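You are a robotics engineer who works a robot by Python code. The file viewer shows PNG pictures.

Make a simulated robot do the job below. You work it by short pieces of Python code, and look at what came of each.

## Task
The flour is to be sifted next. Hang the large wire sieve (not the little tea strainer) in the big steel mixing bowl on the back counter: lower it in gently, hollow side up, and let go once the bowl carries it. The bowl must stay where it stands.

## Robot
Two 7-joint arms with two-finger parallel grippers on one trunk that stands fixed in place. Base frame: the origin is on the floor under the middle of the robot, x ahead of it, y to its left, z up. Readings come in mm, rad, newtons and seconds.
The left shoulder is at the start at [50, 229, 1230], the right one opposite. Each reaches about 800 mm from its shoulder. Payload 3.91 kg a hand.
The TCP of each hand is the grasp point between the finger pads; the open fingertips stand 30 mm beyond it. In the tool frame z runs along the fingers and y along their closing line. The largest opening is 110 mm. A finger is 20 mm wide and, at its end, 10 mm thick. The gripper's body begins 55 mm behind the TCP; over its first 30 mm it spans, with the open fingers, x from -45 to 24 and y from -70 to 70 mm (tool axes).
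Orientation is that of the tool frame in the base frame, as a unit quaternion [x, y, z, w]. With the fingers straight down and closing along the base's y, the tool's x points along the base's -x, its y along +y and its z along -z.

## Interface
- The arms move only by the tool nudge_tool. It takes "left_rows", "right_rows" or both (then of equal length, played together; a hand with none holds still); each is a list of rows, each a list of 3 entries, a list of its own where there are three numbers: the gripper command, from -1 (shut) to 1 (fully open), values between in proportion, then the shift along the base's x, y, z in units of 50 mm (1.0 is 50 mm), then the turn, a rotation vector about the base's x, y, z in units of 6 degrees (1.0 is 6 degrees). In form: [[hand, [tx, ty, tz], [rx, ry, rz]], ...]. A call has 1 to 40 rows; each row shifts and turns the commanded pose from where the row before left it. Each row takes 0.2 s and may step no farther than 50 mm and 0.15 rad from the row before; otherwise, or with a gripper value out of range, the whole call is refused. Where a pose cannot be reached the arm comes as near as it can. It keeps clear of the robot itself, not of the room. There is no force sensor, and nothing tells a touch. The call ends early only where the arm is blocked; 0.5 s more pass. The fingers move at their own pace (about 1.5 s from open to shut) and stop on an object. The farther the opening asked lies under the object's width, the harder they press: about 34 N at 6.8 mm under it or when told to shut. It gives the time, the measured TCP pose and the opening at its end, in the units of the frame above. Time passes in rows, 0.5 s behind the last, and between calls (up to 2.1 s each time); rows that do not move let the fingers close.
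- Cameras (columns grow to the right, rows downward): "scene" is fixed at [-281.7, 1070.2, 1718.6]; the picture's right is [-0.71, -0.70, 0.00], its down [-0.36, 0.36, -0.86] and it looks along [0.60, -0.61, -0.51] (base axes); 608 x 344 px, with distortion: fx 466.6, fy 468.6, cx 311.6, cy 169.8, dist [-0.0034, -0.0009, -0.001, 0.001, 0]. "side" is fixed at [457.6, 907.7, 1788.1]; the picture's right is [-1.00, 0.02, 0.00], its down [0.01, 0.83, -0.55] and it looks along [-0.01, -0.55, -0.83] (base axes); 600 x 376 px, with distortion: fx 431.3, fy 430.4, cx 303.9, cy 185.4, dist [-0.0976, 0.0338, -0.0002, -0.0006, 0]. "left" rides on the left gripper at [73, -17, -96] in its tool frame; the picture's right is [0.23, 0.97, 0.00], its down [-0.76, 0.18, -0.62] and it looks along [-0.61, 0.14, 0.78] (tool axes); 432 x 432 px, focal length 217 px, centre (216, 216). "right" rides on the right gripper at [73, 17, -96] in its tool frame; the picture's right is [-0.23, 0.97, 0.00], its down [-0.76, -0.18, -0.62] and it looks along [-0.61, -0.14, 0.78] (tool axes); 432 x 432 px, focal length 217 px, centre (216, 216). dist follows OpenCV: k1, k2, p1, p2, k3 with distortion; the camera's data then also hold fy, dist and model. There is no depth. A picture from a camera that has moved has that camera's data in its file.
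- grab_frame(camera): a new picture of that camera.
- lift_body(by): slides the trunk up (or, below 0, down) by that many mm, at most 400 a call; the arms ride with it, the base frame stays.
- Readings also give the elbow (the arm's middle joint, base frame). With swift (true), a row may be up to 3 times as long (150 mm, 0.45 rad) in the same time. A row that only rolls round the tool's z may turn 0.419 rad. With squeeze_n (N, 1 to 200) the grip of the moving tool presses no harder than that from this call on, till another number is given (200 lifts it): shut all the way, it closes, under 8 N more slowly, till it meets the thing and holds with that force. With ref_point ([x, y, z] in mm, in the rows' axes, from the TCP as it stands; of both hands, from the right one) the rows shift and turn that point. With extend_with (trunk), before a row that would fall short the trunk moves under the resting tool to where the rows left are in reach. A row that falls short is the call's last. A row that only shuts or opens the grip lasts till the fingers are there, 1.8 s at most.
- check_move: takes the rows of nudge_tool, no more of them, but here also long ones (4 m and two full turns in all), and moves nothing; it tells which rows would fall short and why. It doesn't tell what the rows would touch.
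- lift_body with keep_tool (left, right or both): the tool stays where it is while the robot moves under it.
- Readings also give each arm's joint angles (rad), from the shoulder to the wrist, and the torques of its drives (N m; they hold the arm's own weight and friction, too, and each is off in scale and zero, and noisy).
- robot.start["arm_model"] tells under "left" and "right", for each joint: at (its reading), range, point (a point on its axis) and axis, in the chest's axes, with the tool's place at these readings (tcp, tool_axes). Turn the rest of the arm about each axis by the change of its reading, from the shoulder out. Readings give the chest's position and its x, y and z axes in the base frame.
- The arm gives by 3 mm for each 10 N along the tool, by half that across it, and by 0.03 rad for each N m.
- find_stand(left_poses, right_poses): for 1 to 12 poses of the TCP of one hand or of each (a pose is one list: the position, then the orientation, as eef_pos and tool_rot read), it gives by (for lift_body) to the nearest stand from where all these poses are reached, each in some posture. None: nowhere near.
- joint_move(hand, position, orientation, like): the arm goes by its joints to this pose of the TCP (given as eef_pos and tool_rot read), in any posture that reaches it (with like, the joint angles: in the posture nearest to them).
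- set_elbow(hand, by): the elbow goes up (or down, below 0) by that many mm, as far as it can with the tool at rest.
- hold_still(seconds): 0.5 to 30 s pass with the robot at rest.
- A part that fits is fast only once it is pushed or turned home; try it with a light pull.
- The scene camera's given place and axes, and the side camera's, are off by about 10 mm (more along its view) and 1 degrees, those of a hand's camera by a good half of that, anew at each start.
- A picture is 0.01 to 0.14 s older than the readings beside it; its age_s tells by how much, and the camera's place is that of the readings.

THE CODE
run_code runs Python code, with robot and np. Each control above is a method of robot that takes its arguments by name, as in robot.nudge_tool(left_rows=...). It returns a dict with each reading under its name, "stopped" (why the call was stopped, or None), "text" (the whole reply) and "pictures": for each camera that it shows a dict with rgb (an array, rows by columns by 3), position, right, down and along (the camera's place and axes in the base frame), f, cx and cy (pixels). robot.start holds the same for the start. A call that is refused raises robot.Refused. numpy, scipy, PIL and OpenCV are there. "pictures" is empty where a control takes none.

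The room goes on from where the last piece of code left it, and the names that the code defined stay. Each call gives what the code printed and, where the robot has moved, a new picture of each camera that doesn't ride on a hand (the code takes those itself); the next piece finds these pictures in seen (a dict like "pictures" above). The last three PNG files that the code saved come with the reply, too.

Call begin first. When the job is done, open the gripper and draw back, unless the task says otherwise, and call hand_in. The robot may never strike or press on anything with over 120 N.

Request:
begin()

```text
The code runs in /workdir/runs/start0.
t: 0.0
left_eef_pos: [276.3, 311.9, 1279.8]
left_tool_rot: [0.0, 1.0, 0.0, 0.001]
left_finger_gap: 109.6
left_joint angles: [0.145, 2.119, 0.471, 2.094, -0.775, 1.756, -2.443]
left_joint torques: [4.26, 7.63, 4.47, -3.55, 0.04, -0.1, 0.14]
left_elbow: [43.1, 490.0, 1400.7]
right_eef_pos: [351.3, 37.7, 1325.4]
right_tool_rot: [0.0, 1.0, 0.0, 0.0]
right_finger_gap: 109.9
right_joint angles: [2.159, 0.094, -1.344, 1.398, 2.133, -1.906, 1.471]
right_joint torques: [10.09, 2.62, 5.64, -2.6, 0.08, -0.1, -0.03]
right_elbow: [307.1, -238.6, 1407.7]
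trunk travel left (down, up): [-450.0, 53.0]
chest position: [-0.1, -0.5, 1230.2]
chest axes: [[1.0, -0.0002, 0.0], [0.0002, 1.0, 0.0], [0.0, 0.0, 1.0]]
at 0 s; pictures: scene, side
```

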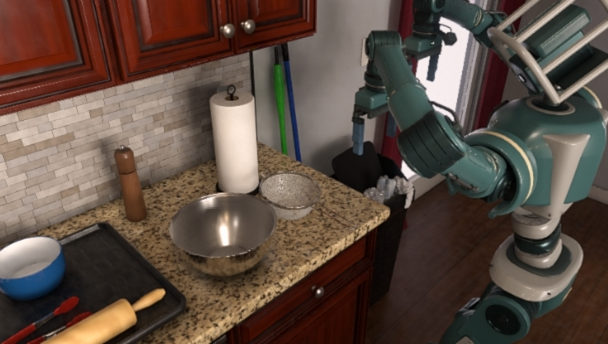

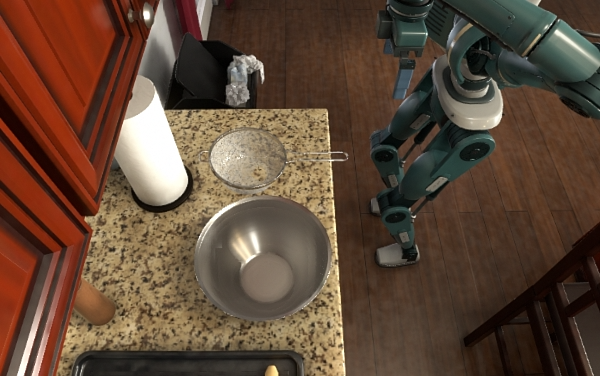

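```python
import cv2, json
from PIL import Image
print(robot.start.keys())
print(json.dumps(robot.start['arm_model'],default=str))
P={}
for c in ['scene','side','left','right']:
    r=robot.grab_frame(camera=c)
    P[c]=r['pictures'][c]
    print(c,{k:v for k,v in P[c].items() if k!='rgb'})
def save(name,rgb,s=2,box=None):
    im=Image.fromarray(rgb)
    if box: im=im.crop(box)
    im=im.resize((int(im.width*s),int(im.height*s)),Image.BICUBIC); im.save(name)
save('side.png',P['side']['rgb'],5,(170,100,370,330))
save('scene.png',P['scene']['rgb'],5,(150,150,400,300))
save('hands.png',np.hstack([P['left']['rgb'],P['right']['rgb']]),2)
```

```text
dict_keys(['stopped', 'text', 't', 'left_eef_pos', 'left_tool_rot', 'left_finger_gap', 'left_joint angles', 'left_joint torques', 'left_elbow', 'right_eef_pos', 'right_tool_rot', 'right_finger_gap', 'right_joint angles', 'right_joint torques', 'right_elbow', 'trunk travel left (down, up)', 'chest position', 'chest axes', 'pictures', 'arm_model'])
{"left": {"at": [0.14469, 2.11831, 0.47037, 2.09492, -0.7751, 1.75667, -2.44364], "range": [[-1.15192, 2.96706], [-0.40143, 2.56563], [-2.56563, 2.56563], [0.03491, 2.51327], [-2.86234, 2.86234], [-2.00713, 2.00713], [-3.00197, 3.00197]], "point": [[50.0, 164.6, 0.0], [50.0, 229.0, 0.0], [43.0, 308.4, 47.9], [43.3, 489.0, 169.9], [122.5, 440.7, 201.7], [276.1, 311.9, 239.5], [276.1, 311.9, 184.5]], "axis": [[0.0, -1.0, 0.0], [0.9896, 0.0, 0.1442], [0.0751, -0.8538, -0.5152], [0.5583, 0.4641, -0.6877], [-0.7529, 0.6316, -0.1849], [0.6427, 0.7661, 0.0], [-0.0001, 0.0001, 1.0]], "slides": [false, false, false, false, false, false, false], "tcp": [276.1, 311.9, 49.5], "tool_axes": [[-1.0, 0.0001, -0.0001], [0.0001, 1.0, -0.0001], [0.0001, -0.0001, -1.0]]}, "right": {"at": [2.1595, 0.0946, -1.34408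, 1.39871, 2.13367, -1.90625, 1.47131], "range": [[-1.15192, 2.96706], [-0.40143, 2.56563], [-2.56563, 2.56563], [0.03491, 2.51327], [-2.86234, 2.86234], [-2.00713, 2.00713], [-3.00197, 3.00197]], "point": [[50.0, -164.6, 0.0], [50.0, -229.0, 0.0], [127.0, -237.8, 51.4], [305.7, -238.9, 176.1], [331.2, -153.9, 217.8], [350.4, 37.8, 285.0], [350.4, 37.8, 230.0]], "axis": [[0.0, -1.0, 0.0], [0.5552, 0.0, -0.8317], [0.828, -0.0944, 0.5528], [-0.5587, -0.2238, 0.7986], [0.0942, 0.9395, 0.3292], [0.995, -0.0997, 0.0], [0.0, 0.0001, -1.0]], "slides": [false, false, false, false, false, false, false], "tcp": [350.4, 37.8, 95.0], "tool_axes": [[-1.0, 0.0003, 0.0], [0.0003, 1.0, 0.0001], [0.0, 0.0001, -1.0]]}}
scene {'position': array([-281.7, 1070.2, 1718.6]), 'right': array([-0.7124, -0.7018,  0.    ]), 'down': array([-0.3567,  0.3621, -0.8612]), 'along': array([ 0.6044, -0.6135, -0.5083]), 'f': 466.6, 'cx': 311.6, 'cy': 169.8, 'fy': 468.6, 'dist': array([-0.0034, -0.0009, -0.001 ,  0.001 ,  0.    ]), 'model': 'radial', 'age_s': 0.042}
side {'position': array([ 457.6,  907.7, 1788.1]), 'right': array([-0.9999,  0.0163,  0.    ]), 'down': array([ 0.0136,  0.8344, -0.551 ]), 'along': array([-0.009 , -0.5509, -0.8345]), 'f': 431.3, 'cx': 303.9, 'cy': 185.4, 'fy': 430.4, 'dist': array([-0.0976,  0.0338, -0.0002, -0.0006,  0.    ]), 'model': 'radial', 'age_s': 0.034}
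left {'position': array([ 204.3,  296.7, 1375.9]), 'right': array([-0.2272,  0.9738, -0.0014]), 'down': array([0.7615, 0.1786, 0.6232]), 'along': array([ 0.6072,  0.1406, -0.7821]), 'f': 217.0, 'cx': 216.0, 'cy': 216.0, 'age_s': 0.035}
right {'position': array([ 275.5,   55.7, 1421.1]), 'right': array([2.276e-01, 9.737e-01, 5.000e-04]), 'down': array([ 0.7609, -0.1781,  0.6239]), 'along': array([ 0.6077, -0.1417, -0.7814]), 'f': 217.0, 'cx': 216.0, 'cy': 216.0, 'age_s': 0.02}
at 0 s; pictures: side.png, scene.png, hands.png
```

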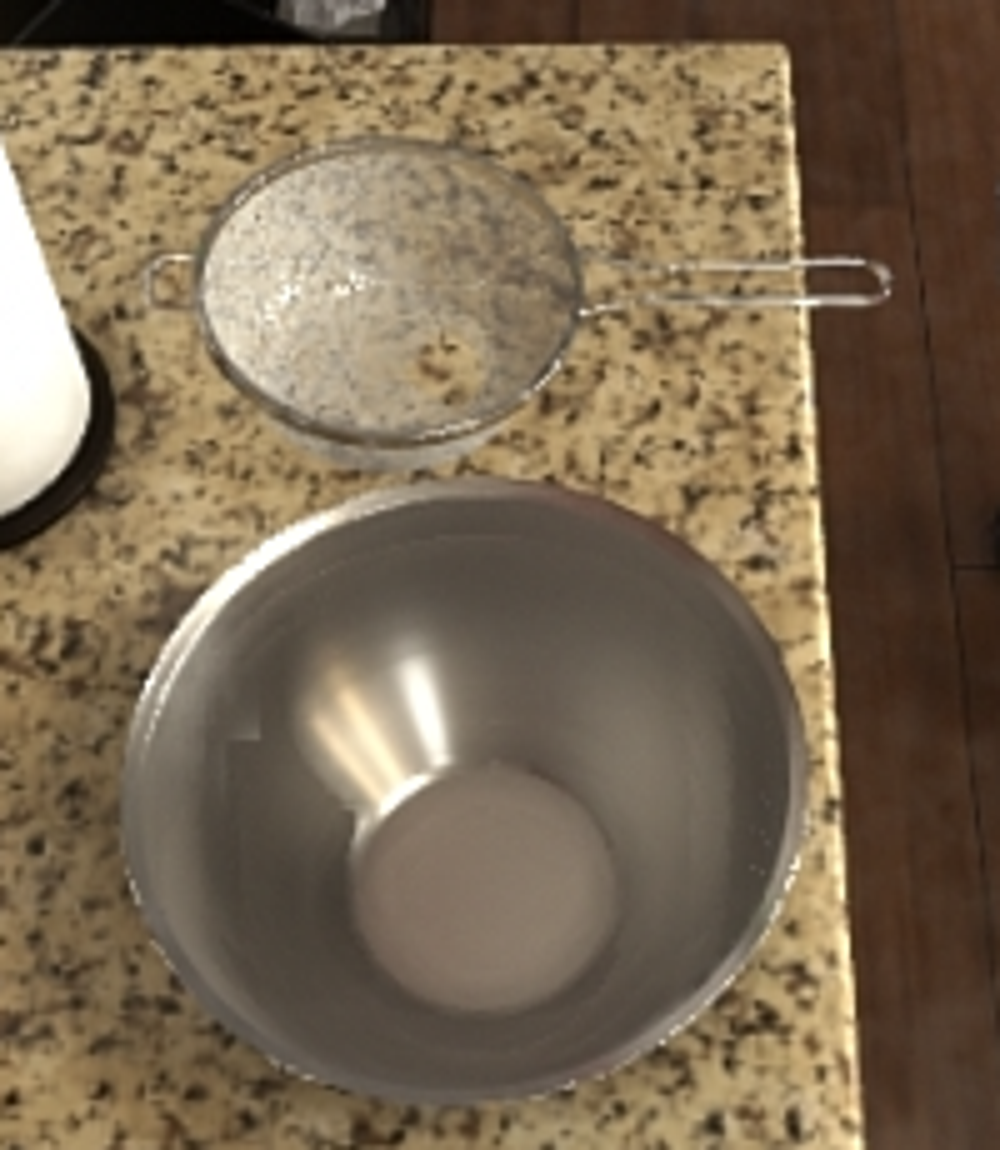

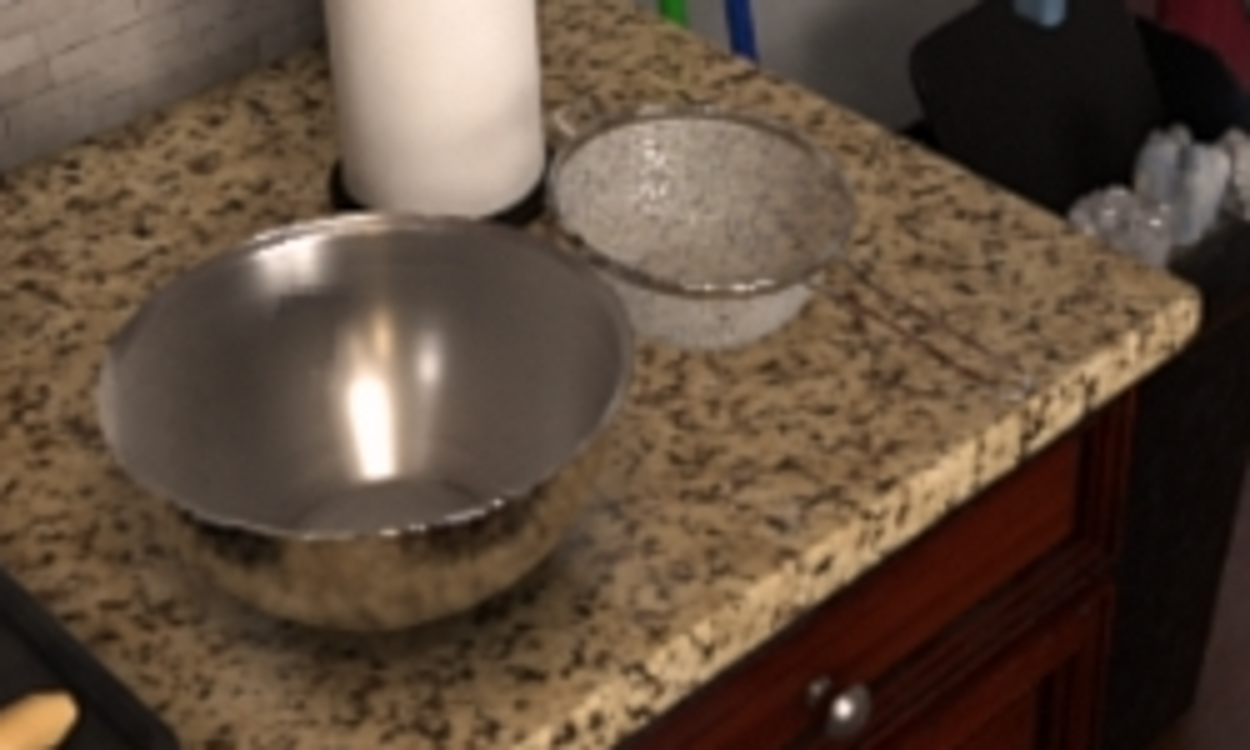

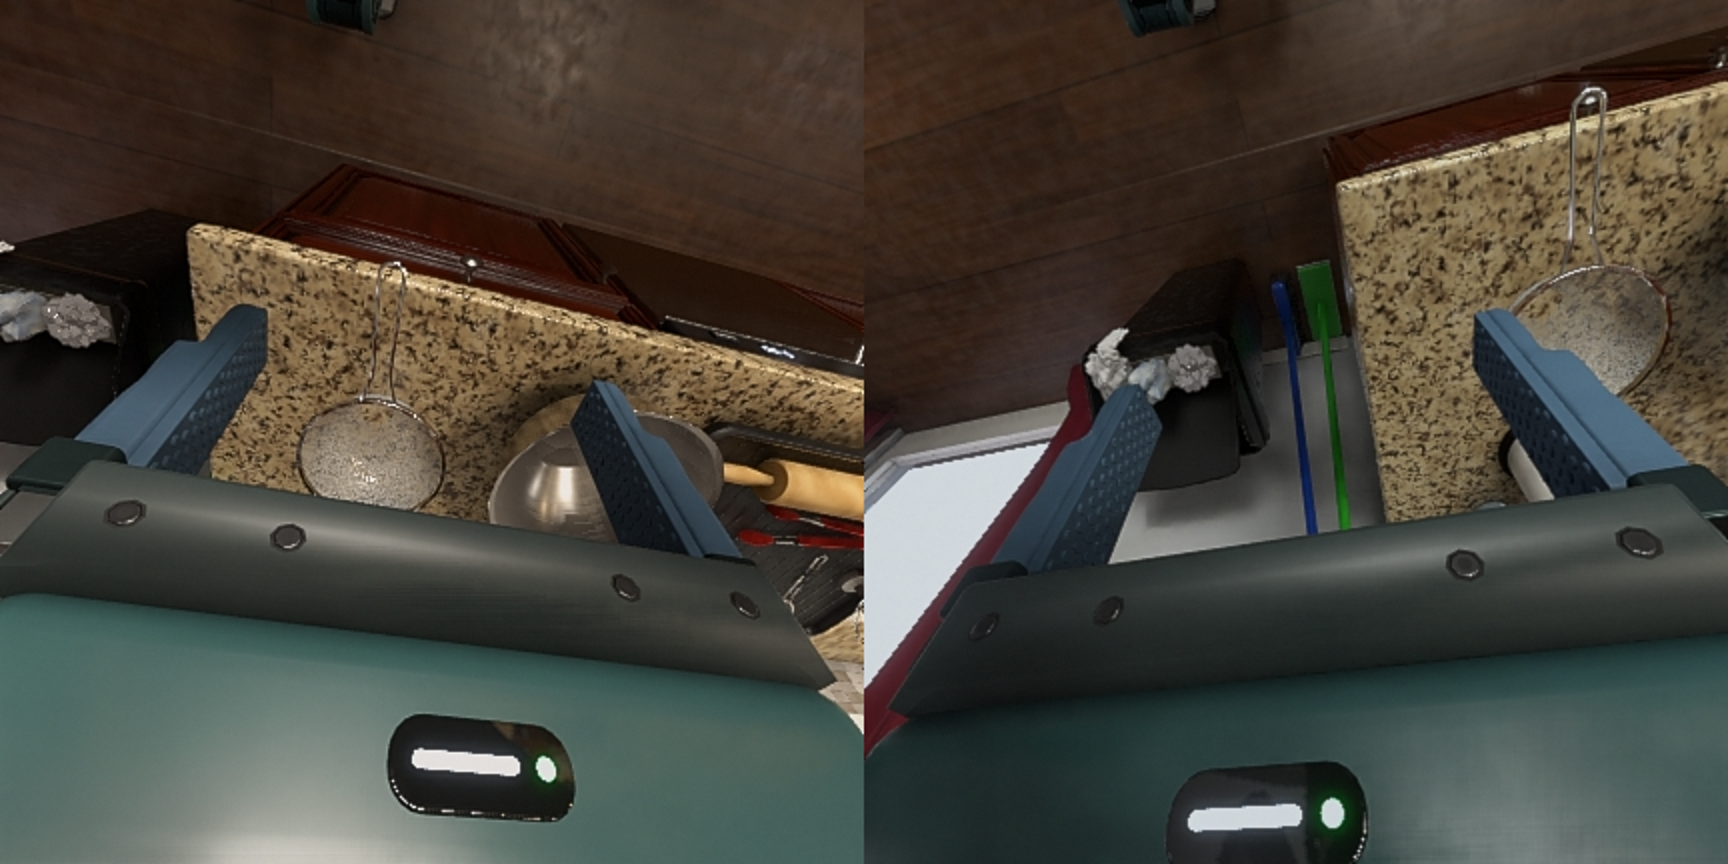

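```python
from scipy.spatial.transform import Rotation as Rot
from scipy.optimize import least_squares
def Kof(p): return np.array([[p['f'],0,p['cx']],[0,p.get('fy',p['f']),p['cy']],[0,0,1.]])
def Rof(p):
    R=np.array([p['right'],p['down'],p['along']],float); u,s,v=np.linalg.svd(R); return u@v
def ray(p,uv):
    d=np.array(p.get('dist',np.zeros(5)),float)
    x=cv2.undistortPoints(np.array([[uv]],float),Kof(p),d)[0,0]
    r=Rof(p).T@np.array([x[0],x[1],1]); return np.array(p['position'],float), r/np.linalg.norm(r)
def proj(p,X):
    X=np.atleast_2d(np.array(X,float))
    Xc=(X-np.array(p['position']))@Rof(p).T
    d=np.array(p.get('dist',np.zeros(5)),float)
    return cv2.projectPoints(Xc,np.zeros(3),np.zeros(3),Kof(p),d)[0][:,0,:]
def tri(obs):
    A=np.zeros((3,3));b=np.zeros(3)
    for p,uv in obs:
        o,d=ray(p,uv);M=np.eye(3)-np.outer(d,d);A+=M;b+=M@o
    X=np.linalg.solve(A,b)
    return X.round(1),[ (proj(p,X)[0]-uv).round(1).tolist() for p,uv in obs]
def onz(p,uv,z):
    o,d=ray(p,uv); return o+d*(z-o[2])/d[2]
P0=dict(P)
print('handle end',tri([(P['side'],(347.6,156.4)),(P['left'],(196,131.5)),(P['right'],(363,44))]))
print('handle end',tri([(P['left'],(196,131.5)),(P['right'],(363,44))]))
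print('counter corner',tri([(P['side'],(327.3,109)),(P['left'],(94.5,113)),(P['right'],(237,91.5)),(P['scene'],(389,208))]))
print('counter corner',tri([(P['left'],(94.5,113)),(P['right'],(237,91.5))]))
save('l.png',P['left']['rgb'],5,(130,110,330,270))
save('r.png',P['right']['rgb'],5,(280,30,432,220))
save('l2.png',P['left']['rgb'],6,(300,180,432,350))
```

```text
handle end (array([337. , 288.3, 969.5]), [[2.7, 0.7], [-0.7, 0.5], [-1.1, 4.1]])
handle end (array([333.2, 288.7, 971.9]), [[-0.2, -1.1], [0.4, 1.2]])
counter corner (array([369.4,  77.6, 901.6]), [[3.4, 2.8], [-1.8, 0.0], [-1.0, 3.4], [-0.8, -1.2]])
counter corner (array([365.6,  81.4, 903.4]), [[-0.4, -1.3], [0.6, 1.1]])
at 0 s; pictures: l.png, r.png, l2.png
```

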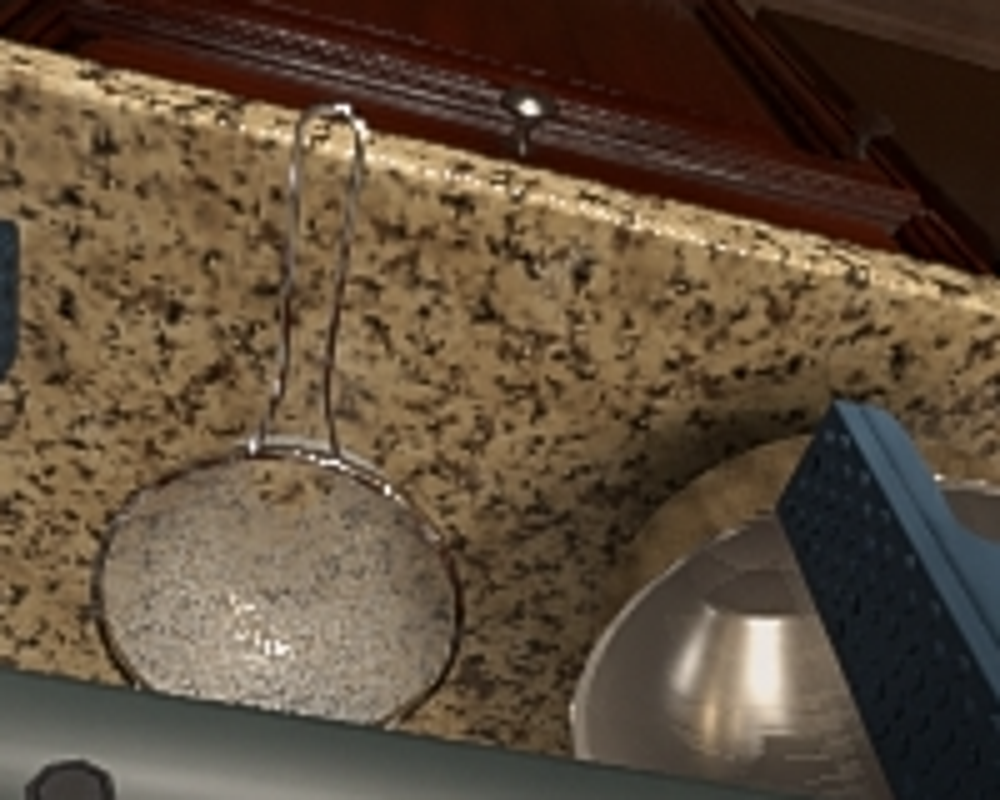

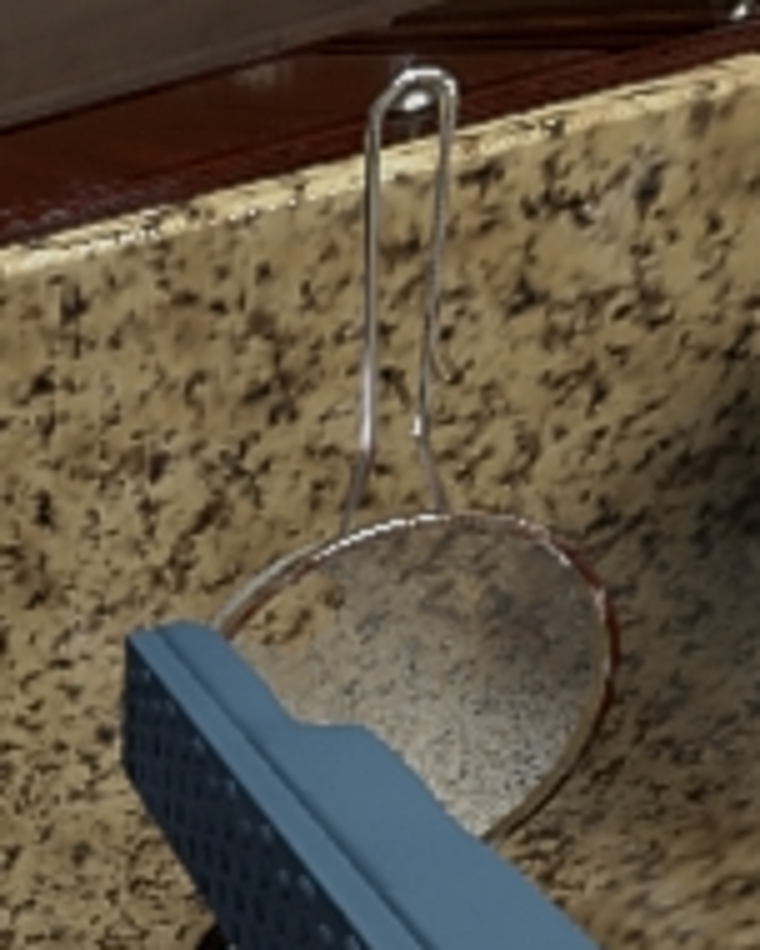

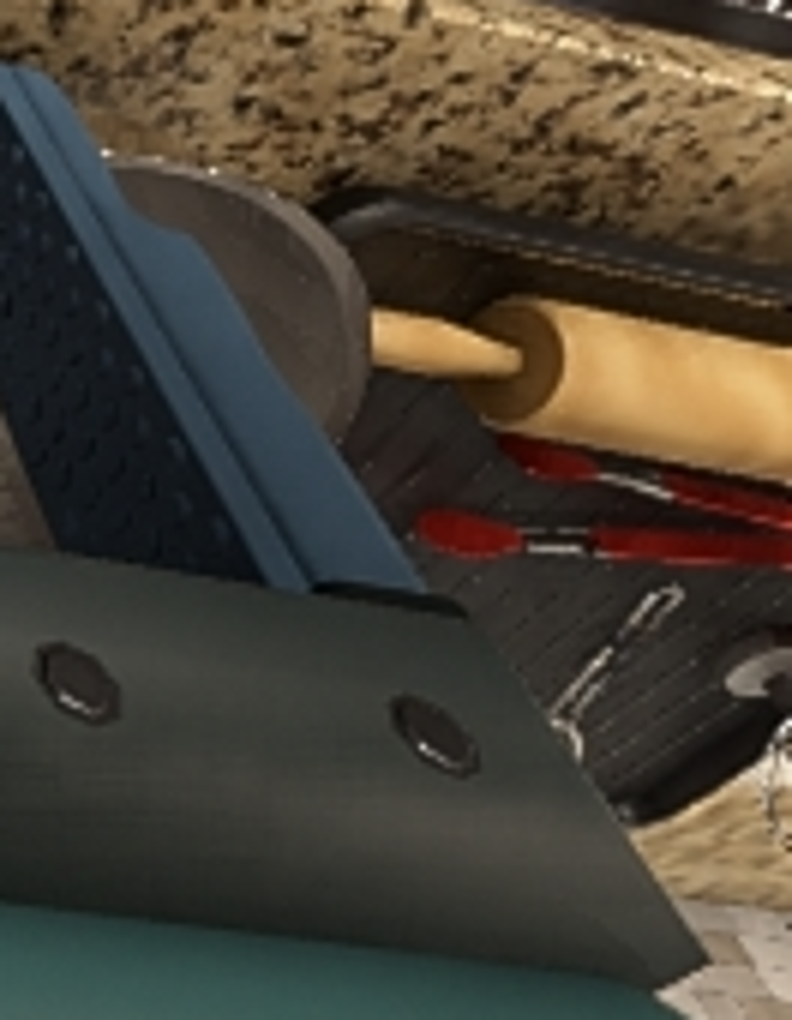

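```python
def cr(pts,o,s): return [((x+.5)/s-.5+o[0],(y+.5)/s-.5+o[1]) for x,y in pts]
def circ(c,r,n=360,tilt=(0,0)):
    a=np.linspace(0,2*np.pi,n,endpoint=False)
    v=np.c_[r*np.cos(a),r*np.sin(a),0*a]
    return Rot.from_rotvec([tilt[0],tilt[1],0]).apply(v)+np.array(c)
def fitc(obs,x0,tilt=False):
    def f(x):
        out=[]
        for p,pts in obs:
            for uv in pts:
                o,d=ray(p,uv)
                n=Rot.from_rotvec([x[4],x[5],0]).apply([0,0,1]) if tilt else np.array([0,0,1.])
                t=(x[:3]-o)@n/(d@n); X=o+t*d
                out.append((np.linalg.norm(X-x[:3])-x[3]))
        return out
    s=least_squares(f,np.array(list(x0)+([0,0] if tilt else []),float)); return s.x.round(3),np.std(s.fun).round(2)
sv_side=cr([(197,300),(232,203),(300,153),(390,138),(480,158),(548,212),(581,295),(558,364),(498,418),(400,444),(302,422),(232,368)],(170,100),5)
bw_side=cr([(122,810),(150,680),(240,560),(350,495),(470,477),(600,500),(720,580),(790,700),(806,800),(780,910),(700,1020),(580,1085),(460,1105),(330,1075),(210,1000),(140,905)],(170,100),5)
sv_sc=cr([(549,195),(580,142),(680,110),(780,127),(838,177),(855,215),(820,268),(720,292),(620,273),(567,230)],(150,150),5)
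bw_sc=cr([(100,395),(130,325),(220,250),(370,213),(500,225),(600,280),(635,350),(600,440),(500,510),(350,540),(200,515),(120,455)],(150,150),5)
sv_l=cr([(97,600),(120,520),(190,468),(280,448),(370,478),(435,535),(460,610),(440,680),(400,718),(125,675)],(130,110),5)
sv_r=cr([(220,630),(290,565),(380,525),(470,515),(560,545),(605,600),(613,660),(580,750),(500,830)],(280,30),5)
bw_l=cr([(572,720),(600,640),(680,565),(760,517),(940,480)],(130,110),5)+cr([(110,153),(220,172),(310,225),(365,300),(365,380),(340,440)],(300,180),6)
print('sieve all',fitc([(P['side'],sv_side),(P['scene'],sv_sc),(P['left'],sv_l),(P['right'],sv_r)],(550,280,970,80)))
print('sieve hands',fitc([(P['left'],sv_l),(P['right'],sv_r)],(550,280,970,80)))
print('sieve hands',fitc([(P['left'],sv_l),(P['right'],sv_r)],(550,280,970,80),True))
print('sieve fixed',fitc([(P['side'],sv_side),(P['scene'],sv_sc)],(550,280,970,80)))
print('bowl all',fitc([(P['side'],bw_side),(P['scene'],bw_sc),(P['left'],bw_l)],(550,520,1000,120)))
print('bowl fixed',fitc([(P['side'],bw_side),(P['scene'],bw_sc)],(550,520,1000,120)))
for uv in [(170+146/5,100+283/5),(170+197/5,100+283/5),(170+582/5,100+290/5),(170+890/5,100+283/5)]:
    print(onz(P['side'],uv,970))
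print('towel top',tri([(P['side'],(135,85)),(P['scene'],(232,99))]))
print('cab corner',tri([(P['side'],(97,213)),(P['scene'],(121,82))]))
print('knob',tri([(P['side'],(148,13)),(P['scene'],(249,26))]))
```

```text
sieve all (array([571.506, 302.041, 984.942,  92.2  ]), np.float64(8.04))
sieve hands (array([571.709, 305.495, 986.572,  93.146]), np.float64(3.21))
sieve hands (array([ 5.66250e+02,  3.04747e+02,  9.91475e+02,  8.76370e+01,
        4.20000e-02, -1.14000e-01]), np.float64(1.7))
sieve fixed (array([583.784, 279.215, 963.211,  92.928]), np.float64(5.57))
bowl all (array([ 525.229,  566.73 , 1030.709,  129.719]), np.float64(6.76))
bowl fixed (array([ 532.829,  554.513, 1014.785,  133.251]), np.float64(2.32))
[697.86231    280.82001461 970.        ]
[673.2290816  281.30699517 970.        ]
[489.04699702 288.84513978 970.        ]
[342.40620053 286.96954815 970.        ]
towel top (array([ 767.4,  319.2, 1219.1]), [[-1.0, 8.4], [3.4, -4.3]])
cab corner (array([ 689.1,  669.3, 1369.9]), [[-0.8, 2.9], [1.4, -0.9]])
knob (array([ 676.7,  335.9, 1419.4]), [[1.5, -10.3], [-3.4, 5.0]])
at 0 s; pictures: none, as the robot has not moved
```

```python
S={'last':robot.start}
def pose(h='left'):
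    r=S['last']; return np.array(r[h+'_eef_pos'],float),Rot.from_quat(r[h+'_tool_rot'])
def rows_to(pos,rot=None,g=1,h='left',step=30,astep=0.1,frm=None):
    p,R=frm or pose(h)
    dp=np.array(pos,float)-p
    rv=(rot*R.inv()).as_rotvec() if rot is not None else np.zeros(3)
    n=int(max(1,np.ceil(np.linalg.norm(dp)/step),np.ceil(np.linalg.norm(rv)/astep)))
    return [[g,(dp/n/50).tolist(),(np.degrees(rv)/n/6).tolist()] for _ in range(n)]
def show(r,h='left'):
    print('t',r['t'],'stopped',r['stopped'],'pos',r[h+'_eef_pos'],'rot',r[h+'_tool_rot'],'gap',r[h+'_finger_gap'],'elbow',r[h+'_elbow'],'\n  q',r[h+'_joint angles'],'tau',r[h+'_joint torques'],'chest',r['chest position'])
def do(rows,h='left',**k):
    r=robot.nudge_tool(**{h+'_rows':rows},**k); S['last']=r; show(r,h); return r
def go(pos,rot=None,g=1,h='left',step=30,astep=0.1,**k):
    return do(rows_to(pos,rot,g,h,step,astep),h,**k)
V=[]
def snap(c='left'):
    r=robot.grab_frame(camera=c); p=r['pictures'][c]; p['cam']=c
    if c in('left','right'):
        src=r if c+'_eef_pos' in r else S['last']
        p['tcp']=np.array(src[c+'_eef_pos']);p['q']=np.array(src[c+'_tool_rot'])
    V.append(p); return p
DOWN=Rot.from_quat([0,1,0,0])
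def ori(pitch=0,yaw=0,roll=0):
    # pitch>0 : fingers point forward (+x)
    return Rot.from_euler('z',yaw,degrees=True)*Rot.from_euler('y',-pitch,degrees=True)*Rot.from_euler('x',roll,degrees=True)*DOWN
for c in ['scene','side','left','right']: snap(c)
rows=rows_to([400,430,1250],DOWN)
print(robot.check_move(left_rows=rows)['text'])
do(rows)
a=snap()
rows=rows_to([420,580,1220],DOWN)
print(robot.check_move(left_rows=rows)['text'])
do(rows)
b=snap()
save('hands.png',np.hstack([a['rgb'],b['rgb']]),2)
```

```text
every row is in reach
t 1.7 stopped None pos [398.9, 430.6, 1250.0] rot [0.001, 1.0, -0.001, 0.0] gap 109.6 elbow [108.1, 487.3, 1395.2] 
  q [-0.236, 2.136, 0.426, 1.593, -1.012, 1.688, -2.897] tau [7.23, 9.58, 5.8, -2.66, -0.03, -0.2, 0.07] chest [-0.2, -0.5, 1230.2]
left hand would fall short: row 4, 5, 6 (row 4: joint 6, 7 at its end (1 is at the shoulder); short by 25.0 mm and 0.0 rad; another posture of the arm reaches the last pose; with extend_with the robot looks for a place from which the rows are in reach)
t 3.6 stopped None pos [407.9, 506.4, 1232.9] rot [-0.004, 1.0, 0.0, -0.001] gap 109.6 elbow [138.4, 520.1, 1294.6] 
  q [-0.901, 1.862, 1.333, 1.4, -1.45, 2.004, -3.009] tau [8.96, 8.06, 5.87, -0.22, 0.04, -0.11, 0.1] chest [-0.3, -0.3, 1232.5]
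at 4 s; pictures: scene, side, hands.png
```

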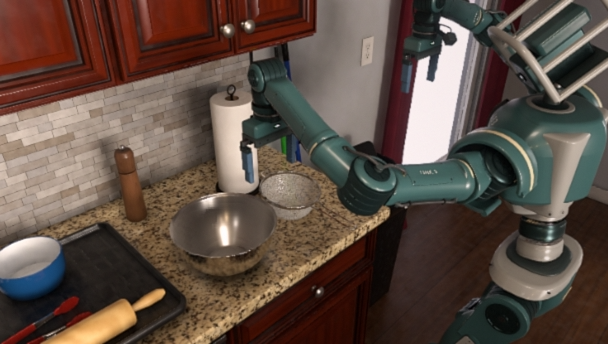

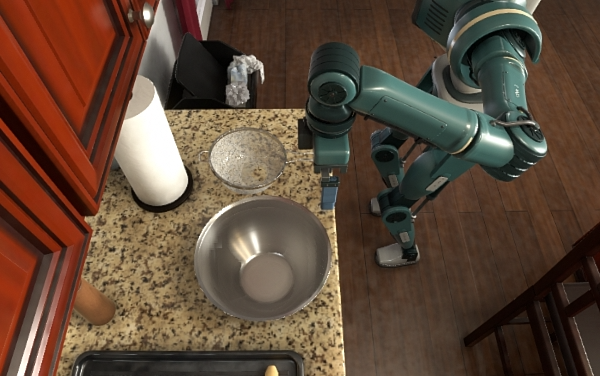

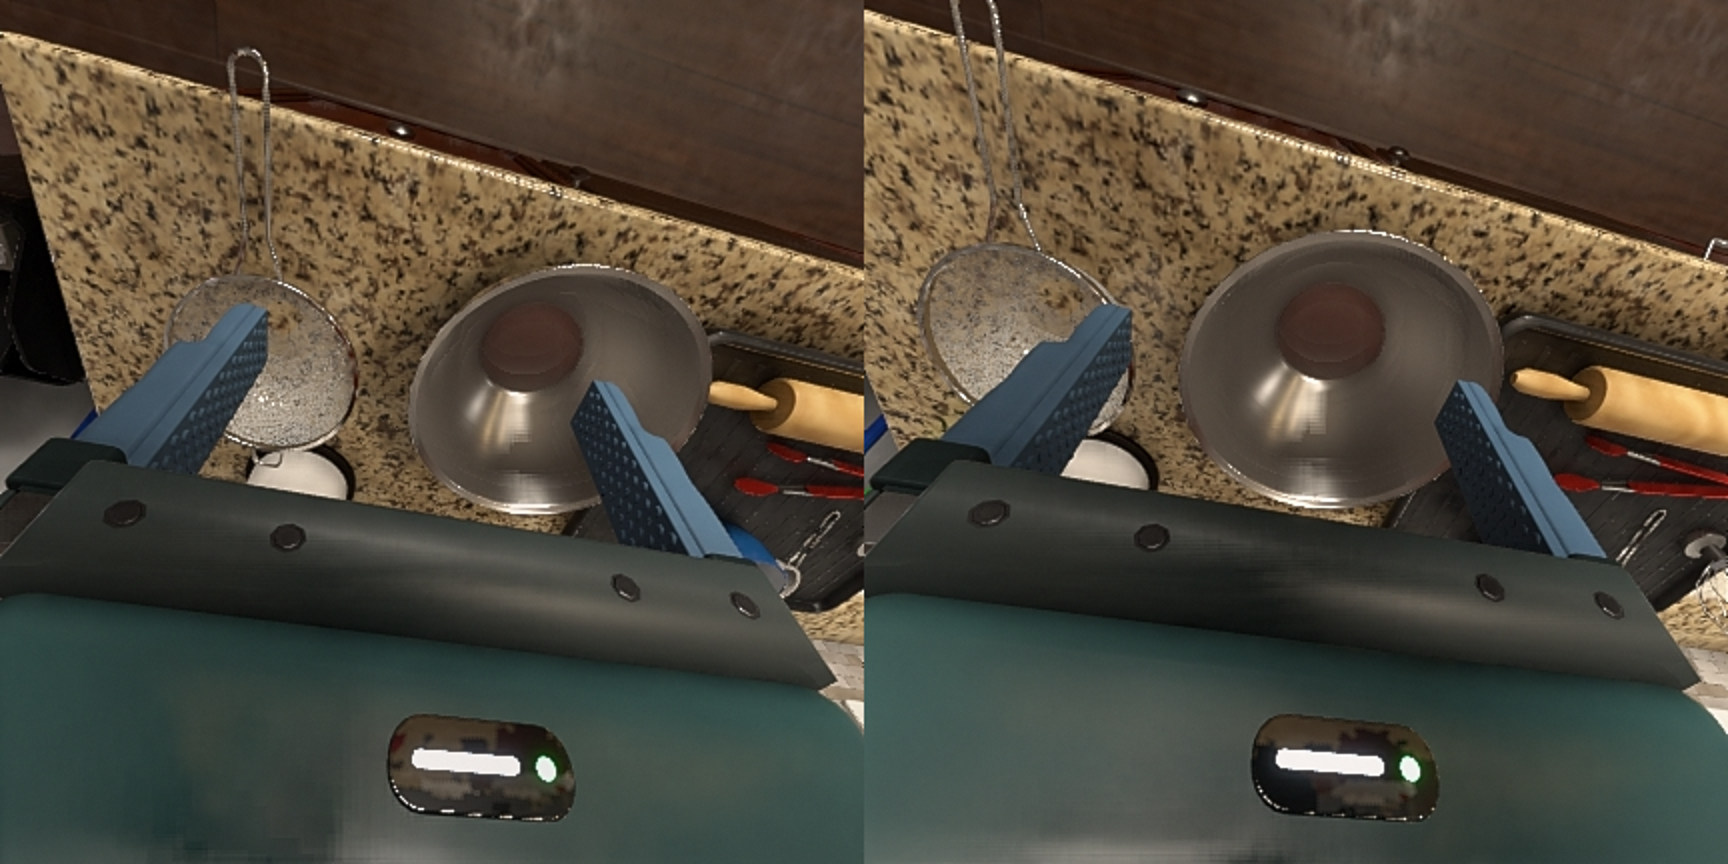

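```python
AM=robot.start['arm_model']
def fk(q,h='left',chest=None):
    m=AM[h]; R=Rot.identity(); t=np.zeros(3); pts=[]
    for i in range(7):
        p=R.apply(m['point'][i])+t; ax=R.apply(m['axis'][i]); ax/=np.linalg.norm(ax); pts.append(p)
        Ri=Rot.from_rotvec(ax*(q[i]-m['at'][i])); t=Ri.apply(t-p)+p; R=Ri*R
    c=np.array(chest if chest is not None else S['last']['chest position'])
    return R.apply(m['tcp'])+t+c, R*Rot.from_matrix(np.array(m['tool_axes']).T), np.array(pts)+c
def ik(pos,rot,q0,h='left',chest=None,w=1.):
    rg=np.array(AM[h]['range']); q0=np.clip(q0,rg[:,0]+1e-3,rg[:,1]-1e-3)
    def f(q):
        p,R,_=fk(q,h,chest); return np.r_[p-pos,300*(R*rot.inv()).as_rotvec(),w*(q-q0)]
    s=least_squares(f,q0,bounds=(rg[:,0],rg[:,1])); return s.x,np.linalg.norm(s.fun[:6])
q=np.array(S['last']['left_joint angles']); print(fk(q)[0])
p0,R0=pose()
seq=[([380,430,1200],ori(25,0)),([330,300,1120],ori(25,0)),([380,290,975],ori(35,0)),([380,290,1130],ori(35,0)),([370,565,1130],ori(35,0)),([370,565,1030],ori(35,0))]
rows=[];frm=(p0,R0)
for p,R in seq:
    rows+=rows_to(p,R,frm=frm,step=50,astep=.14); frm=(np.array(p,float),R)
    q,e=ik(np.array(p,float),R,q); print(p,q.round(2),round(e,1),fk(q)[2][3].round(),len(rows))
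print(robot.check_move(left_rows=rows)['text'])
```

```text
[ 408.49547804  506.13011638 1233.27786406]
[380, 430, 1200] [-0.85  1.53  1.37  2.05 -1.55  1.65 -2.7 ] 0.0 [  57.  539. 1233.] 4
[330, 300, 1120] [-0.94  1.6   1.23  2.51 -1.68  1.48 -2.17] 5.2 [  76.  538. 1243.] 8
[380, 290, 975] [-1.15  1.8   0.66  2.43 -2.56  0.99 -1.71] 0.0 [ 132.  528. 1252.] 12
[380, 290, 1130] [-0.77  1.7   0.98  2.48 -1.88  1.31 -2.07] 0.0 [  97.  534. 1265.] 16
[370, 565, 1130] [-1.15  1.26  1.44  1.94 -1.69  1.27 -3.  ] 33.7 [ -20.  530. 1199.] 22
[370, 565, 1030] [-1.15  1.21  1.12  1.93 -1.83  0.97 -3.  ] 31.8 [ -32.  525. 1187.] 24
left hand would fall short: row 8, 9, 21, 22 (row 8: joint 4 at its end (1 is at the shoulder); short by 7.0 mm and 0.0 rad; another posture of the arm reaches the last pose; with extend_with the robot looks for a place from which the rows are in reach)
at 4 s; pictures: scene, side
```

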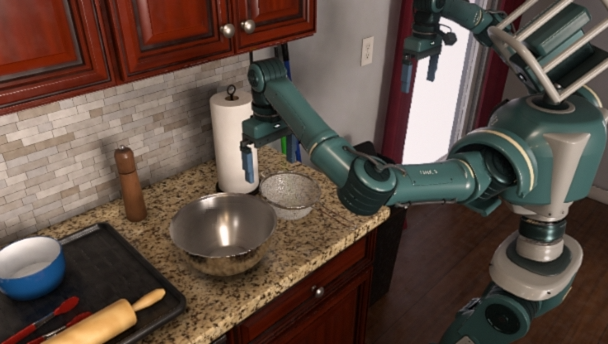

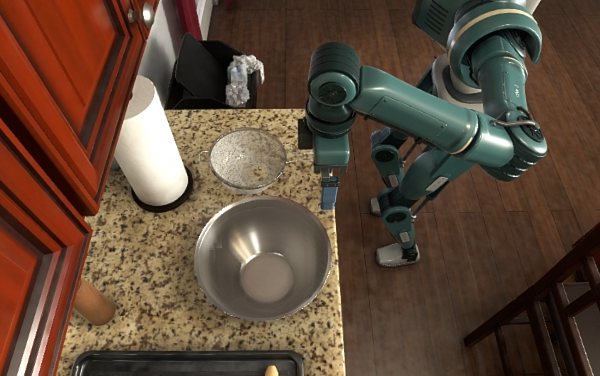

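```python
rg=np.array(AM['left']['range']); mid=rg.mean(1)
def ikm(pos,rot,q0,h='left'):
    rg=np.array(AM[h]['range'])
    q0=np.clip(q0,rg[:,0]+1e-3,rg[:,1]-1e-3)
    def f(q):
        p,R,_=fk(q,h); m=np.minimum(q-rg[:,0],rg[:,1]-q)
        return np.r_[p-pos,300*(R*rot.inv()).as_rotvec(),0.5*(q-q0),10*np.maximum(0,0.5-m)]
    s=least_squares(f,q0,bounds=(rg[:,0],rg[:,1]),max_nfev=40); return s.x,np.linalg.norm(s.fun[:6])
qc=np.array(S['last']['left_joint angles'])
for name,q0 in [('same',qc),('flip',qc*np.array([1,1,1,1,1,-1,1])+np.array([0,0,0,0,np.pi,0,np.pi]))]:
  for pitch in (10,30):
    for yaw in (0,30):
        q=q0.copy(); print(name,pitch,yaw)
        u=np.array([np.cos(np.radians(yaw)),np.sin(np.radians(yaw)),0]); b=np.array([528,565,0])-u*170
        for p,R in [([380,290,1130],ori(pitch)),([380,290,975],ori(pitch)),(b+[0,0,1130],ori(pitch,yaw)),(b+[0,0,1030],ori(pitch,yaw))]:
            q,e=ikm(np.array(p,float),R,q); print('   ',np.round(p),q.round(2),round(e,1),'margin',np.minimum(q-rg[:,0],rg[:,1]-q).min().round(2),fk(q)[2][3].round())
```

```text
same 10 0
    [ 380  290 1130] [-0.65  1.97  0.84  2.19 -1.37  1.4  -2.25] 0.1 margin 0.32 [ 142.  509. 1330.]
    [380 290 975] [-0.83  2.19  0.39  2.2  -1.72  0.83 -2.03] 0.1 margin 0.31 [ 198.  477. 1344.]
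    [ 358.  565. 1130.] [ 1.49  1.68 -1.23  1.75 -1.57  1.65 -3.  ] 31.6 margin 0.0 [  35.  539. 1240.]
    [ 358.  565. 1030.] [ 0.93  1.74 -1.07  1.78 -1.57  1.24 -3.  ] 28.3 margin 0.0 [  29.  537. 1260.]
same 10 30
    [ 380  290 1130] [-0.65  1.97  0.84  2.19 -1.37  1.4  -2.25] 0.1 margin 0.32 [ 142.  509. 1330.]
    [380 290 975] [-0.83  2.19  0.39  2.2  -1.72  0.83 -2.03] 0.1 margin 0.31 [ 198.  477. 1344.]
    [ 381.  480. 1130.] [ 0.06  2.07 -0.17  1.88 -1.24  1.21 -2.39] 0.0 margin 0.5 [  60.  503. 1378.]
    [ 381.  480. 1030.] [-0.12  1.94 -0.21  1.92 -1.46  1.02 -2.28] 0.0 margin 0.6 [  82.  519. 1337.]
same 30 0
    [ 380  290 1130] [-0.65  1.76  0.87  2.43 -1.76  1.31 -2.1 ] 0.2 margin 0.09 [ 105.  530. 1283.]
    [380 290 975] [-0.79  2.09  0.25  2.39 -2.47  0.8  -1.51] 0.2 margin 0.12 [ 175.  496. 1329.]
    [ 358.  565. 1130.] [ 1.45  1.89 -1.29  1.93 -1.57  1.2  -3.  ] 33.0 margin 0.0 [ -28.  529. 1247.]
    [ 358.  565. 1030.] [ 0.86  1.93 -1.2   1.93 -1.57  0.68 -3.  ] 25.3 margin 0.0 [ -15.  525. 1298.]
same 30 30
    [ 380  290 1130] [-0.65  1.76  0.87  2.43 -1.76  1.31 -2.1 ] 0.2 margin 0.09 [ 105.  530. 1283.]
    [380 290 975] [-0.79  2.09  0.25  2.39 -2.47  0.8  -1.51] 0.2 margin 0.12 [ 175.  496. 1329.]
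    [ 381.  480. 1130.] [ 0.36  2.07 -0.45  2.14 -1.66  0.98 -2.1 ] 0.1 margin 0.37 [  17.  505. 1370.]
    [ 381.  480. 1030.] [ 0.27  1.89 -0.61  2.16 -2.03  0.88 -1.89] 0.1 margin 0.36 [  42.  526. 1321.]
flip 10 0
    [ 380  290 1130] [-0.65  1.97  0.84  2.19  1.77 -1.4   0.9 ] 0.1 margin 0.32 [ 141.  509. 1330.]
    [380 290 975] [-0.83  2.19  0.39  2.2   1.42 -0.83  1.11] 0.1 margin 0.31 [ 198.  477. 1344.]
    [ 358.  565. 1130.] [ 0.24  2.06 -0.46  1.65  2.06 -1.19 -0.14] 0.0 margin 0.51 [  35.  507. 1370.]
    [ 358.  565. 1030.] [ 0.16  1.93 -0.57  1.69  1.93 -0.98 -0.09] 0.0 margin 0.63 [  51.  523. 1333.]
flip 10 30
    [ 380  290 1130] [-0.65  1.97  0.84  2.19  1.77 -1.4   0.9 ] 0.1 margin 0.32 [ 141.  509. 1330.]
    [380 290 975] [-0.83  2.19  0.39  2.2   1.42 -0.83  1.11] 0.1 margin 0.31 [ 198.  477. 1344.]
    [ 381.  480. 1130.] [ 0.06  2.07 -0.17  1.88  1.9  -1.21  0.76] 0.0 margin 0.5 [  60.  503. 1378.]
    [ 381.  480. 1030.] [-0.12  1.94 -0.21  1.92  1.68 -1.02  0.87] 0.0 margin 0.6 [  82.  519. 1337.]
flip 30 0
    [ 380  290 1130] [-0.65  1.76  0.87  2.43  1.38 -1.31  1.04] 0.2 margin 0.09 [ 105.  530. 1283.]
    [380 290 975] [-0.78  2.12  0.22  2.39  0.66 -0.79  1.66] 0.2 margin 0.12 [ 179.  492. 1336.]
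    [ 358.  565. 1130.] [ 0.71  2.07 -0.87  1.83  1.99 -0.87 -0.17] 0.0 margin 0.5 [ -28.  508. 1343.]
    [ 358.  565. 1030.] [ 0.63  1.97 -1.08  1.85  1.88 -0.59 -0.15] 0.0 margin 0.59 [  -5.  521. 1323.]
flip 30 30
    [ 380  290 1130] [-0.65  1.76  0.87  2.43  1.38 -1.31  1.04] 0.2 margin 0.09 [ 105.  530. 1283.]
    [380 290 975] [-0.78  2.12  0.22  2.39  0.66 -0.79  1.66] 0.2 margin 0.12 [ 179.  492. 1336.]
    [ 381.  480. 1130.] [ 0.36  2.07 -0.45  2.14  1.48 -0.98  1.04] 0.1 margin 0.37 [  17.  505. 1370.]
    [ 381.  480. 1030.] [ 0.27  1.89 -0.61  2.16  1.11 -0.88  1.25] 0.1 margin 0.36 [  43.  526. 1321.]
at 4 s; pictures: none, as the robot has not moved
```

```python
seq=[([400,470,1190],ori(15,30)),([430,400,1170],ori(15,-5)),([400,270,1170],ori(10,25)),([380,300,1110],ori(15,0))]
rows=[];frm=pose()
for p,R in seq:
    rows+=rows_to(p,R,frm=frm); frm=(np.array(p,float),R)
t=robot.check_move(left_rows=rows)['text']; print(t)
ims=[]
if t.startswith('every'):
    for p,R in seq:
        go(p,R); ims.append(snap()['rgb'])
    save('hands.png',np.vstack([np.hstack(ims[:2]),np.hstack(ims[2:])]),1.8)
```

```text
every row is in reach
t 5.2 stopped None pos [401.8, 469.3, 1189.3] rot [-0.256, 0.957, 0.036, 0.128] gap 109.6 elbow [92.6, 533.4, 1263.2] 
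  q [-0.796, 1.684, 1.201, 1.838, -1.597, 1.768, -2.281] tau [7.45, 7.86, 6.56, -0.33, -0.19, -0.4, 0.15] chest [-0.5, 1.0, 1230.9]
t 6.9 stopped None pos [428.8, 400.8, 1170.2] rot [0.043, 0.991, -0.006, 0.128] gap 109.6 elbow [117.7, 528.9, 1282.8] 
  q [-0.84, 1.782, 1.143, 1.868, -1.447, 1.569, -2.737] tau [7.42, 7.46, 6.49, -0.94, 0.03, -0.44, 0.1] chest [-0.4, 1.1, 1230.9]
t 8.6 stopped None pos [399.8, 269.3, 1171.5] rot [-0.217, 0.972, 0.02, 0.087] gap 109.6 elbow [179.3, 486.0, 1343.5] 
  q [-0.798, 2.101, 1.101, 2.073, -1.321, 1.557, -1.758] tau [9.36, 4.75, 5.71, -1.72, -0.22, -0.24, 0.16] chest [-0.4, 1.2, 1230.9]
t 10.0 stopped None pos [381.1, 300.2, 1108.9] rot [0.004, 0.991, -0.001, 0.131] gap 109.6 elbow [128.5, 525.0, 1285.2] 
  q [-0.84, 1.836, 1.005, 2.258, -1.546, 1.407, -2.232] tau [7.73, 5.39, 5.95, -0.6, -0.26, -0.19, 0.19] chest [-0.4, 1.1, 1230.9]
at 10 s; pictures: scene, side, hands.png
```

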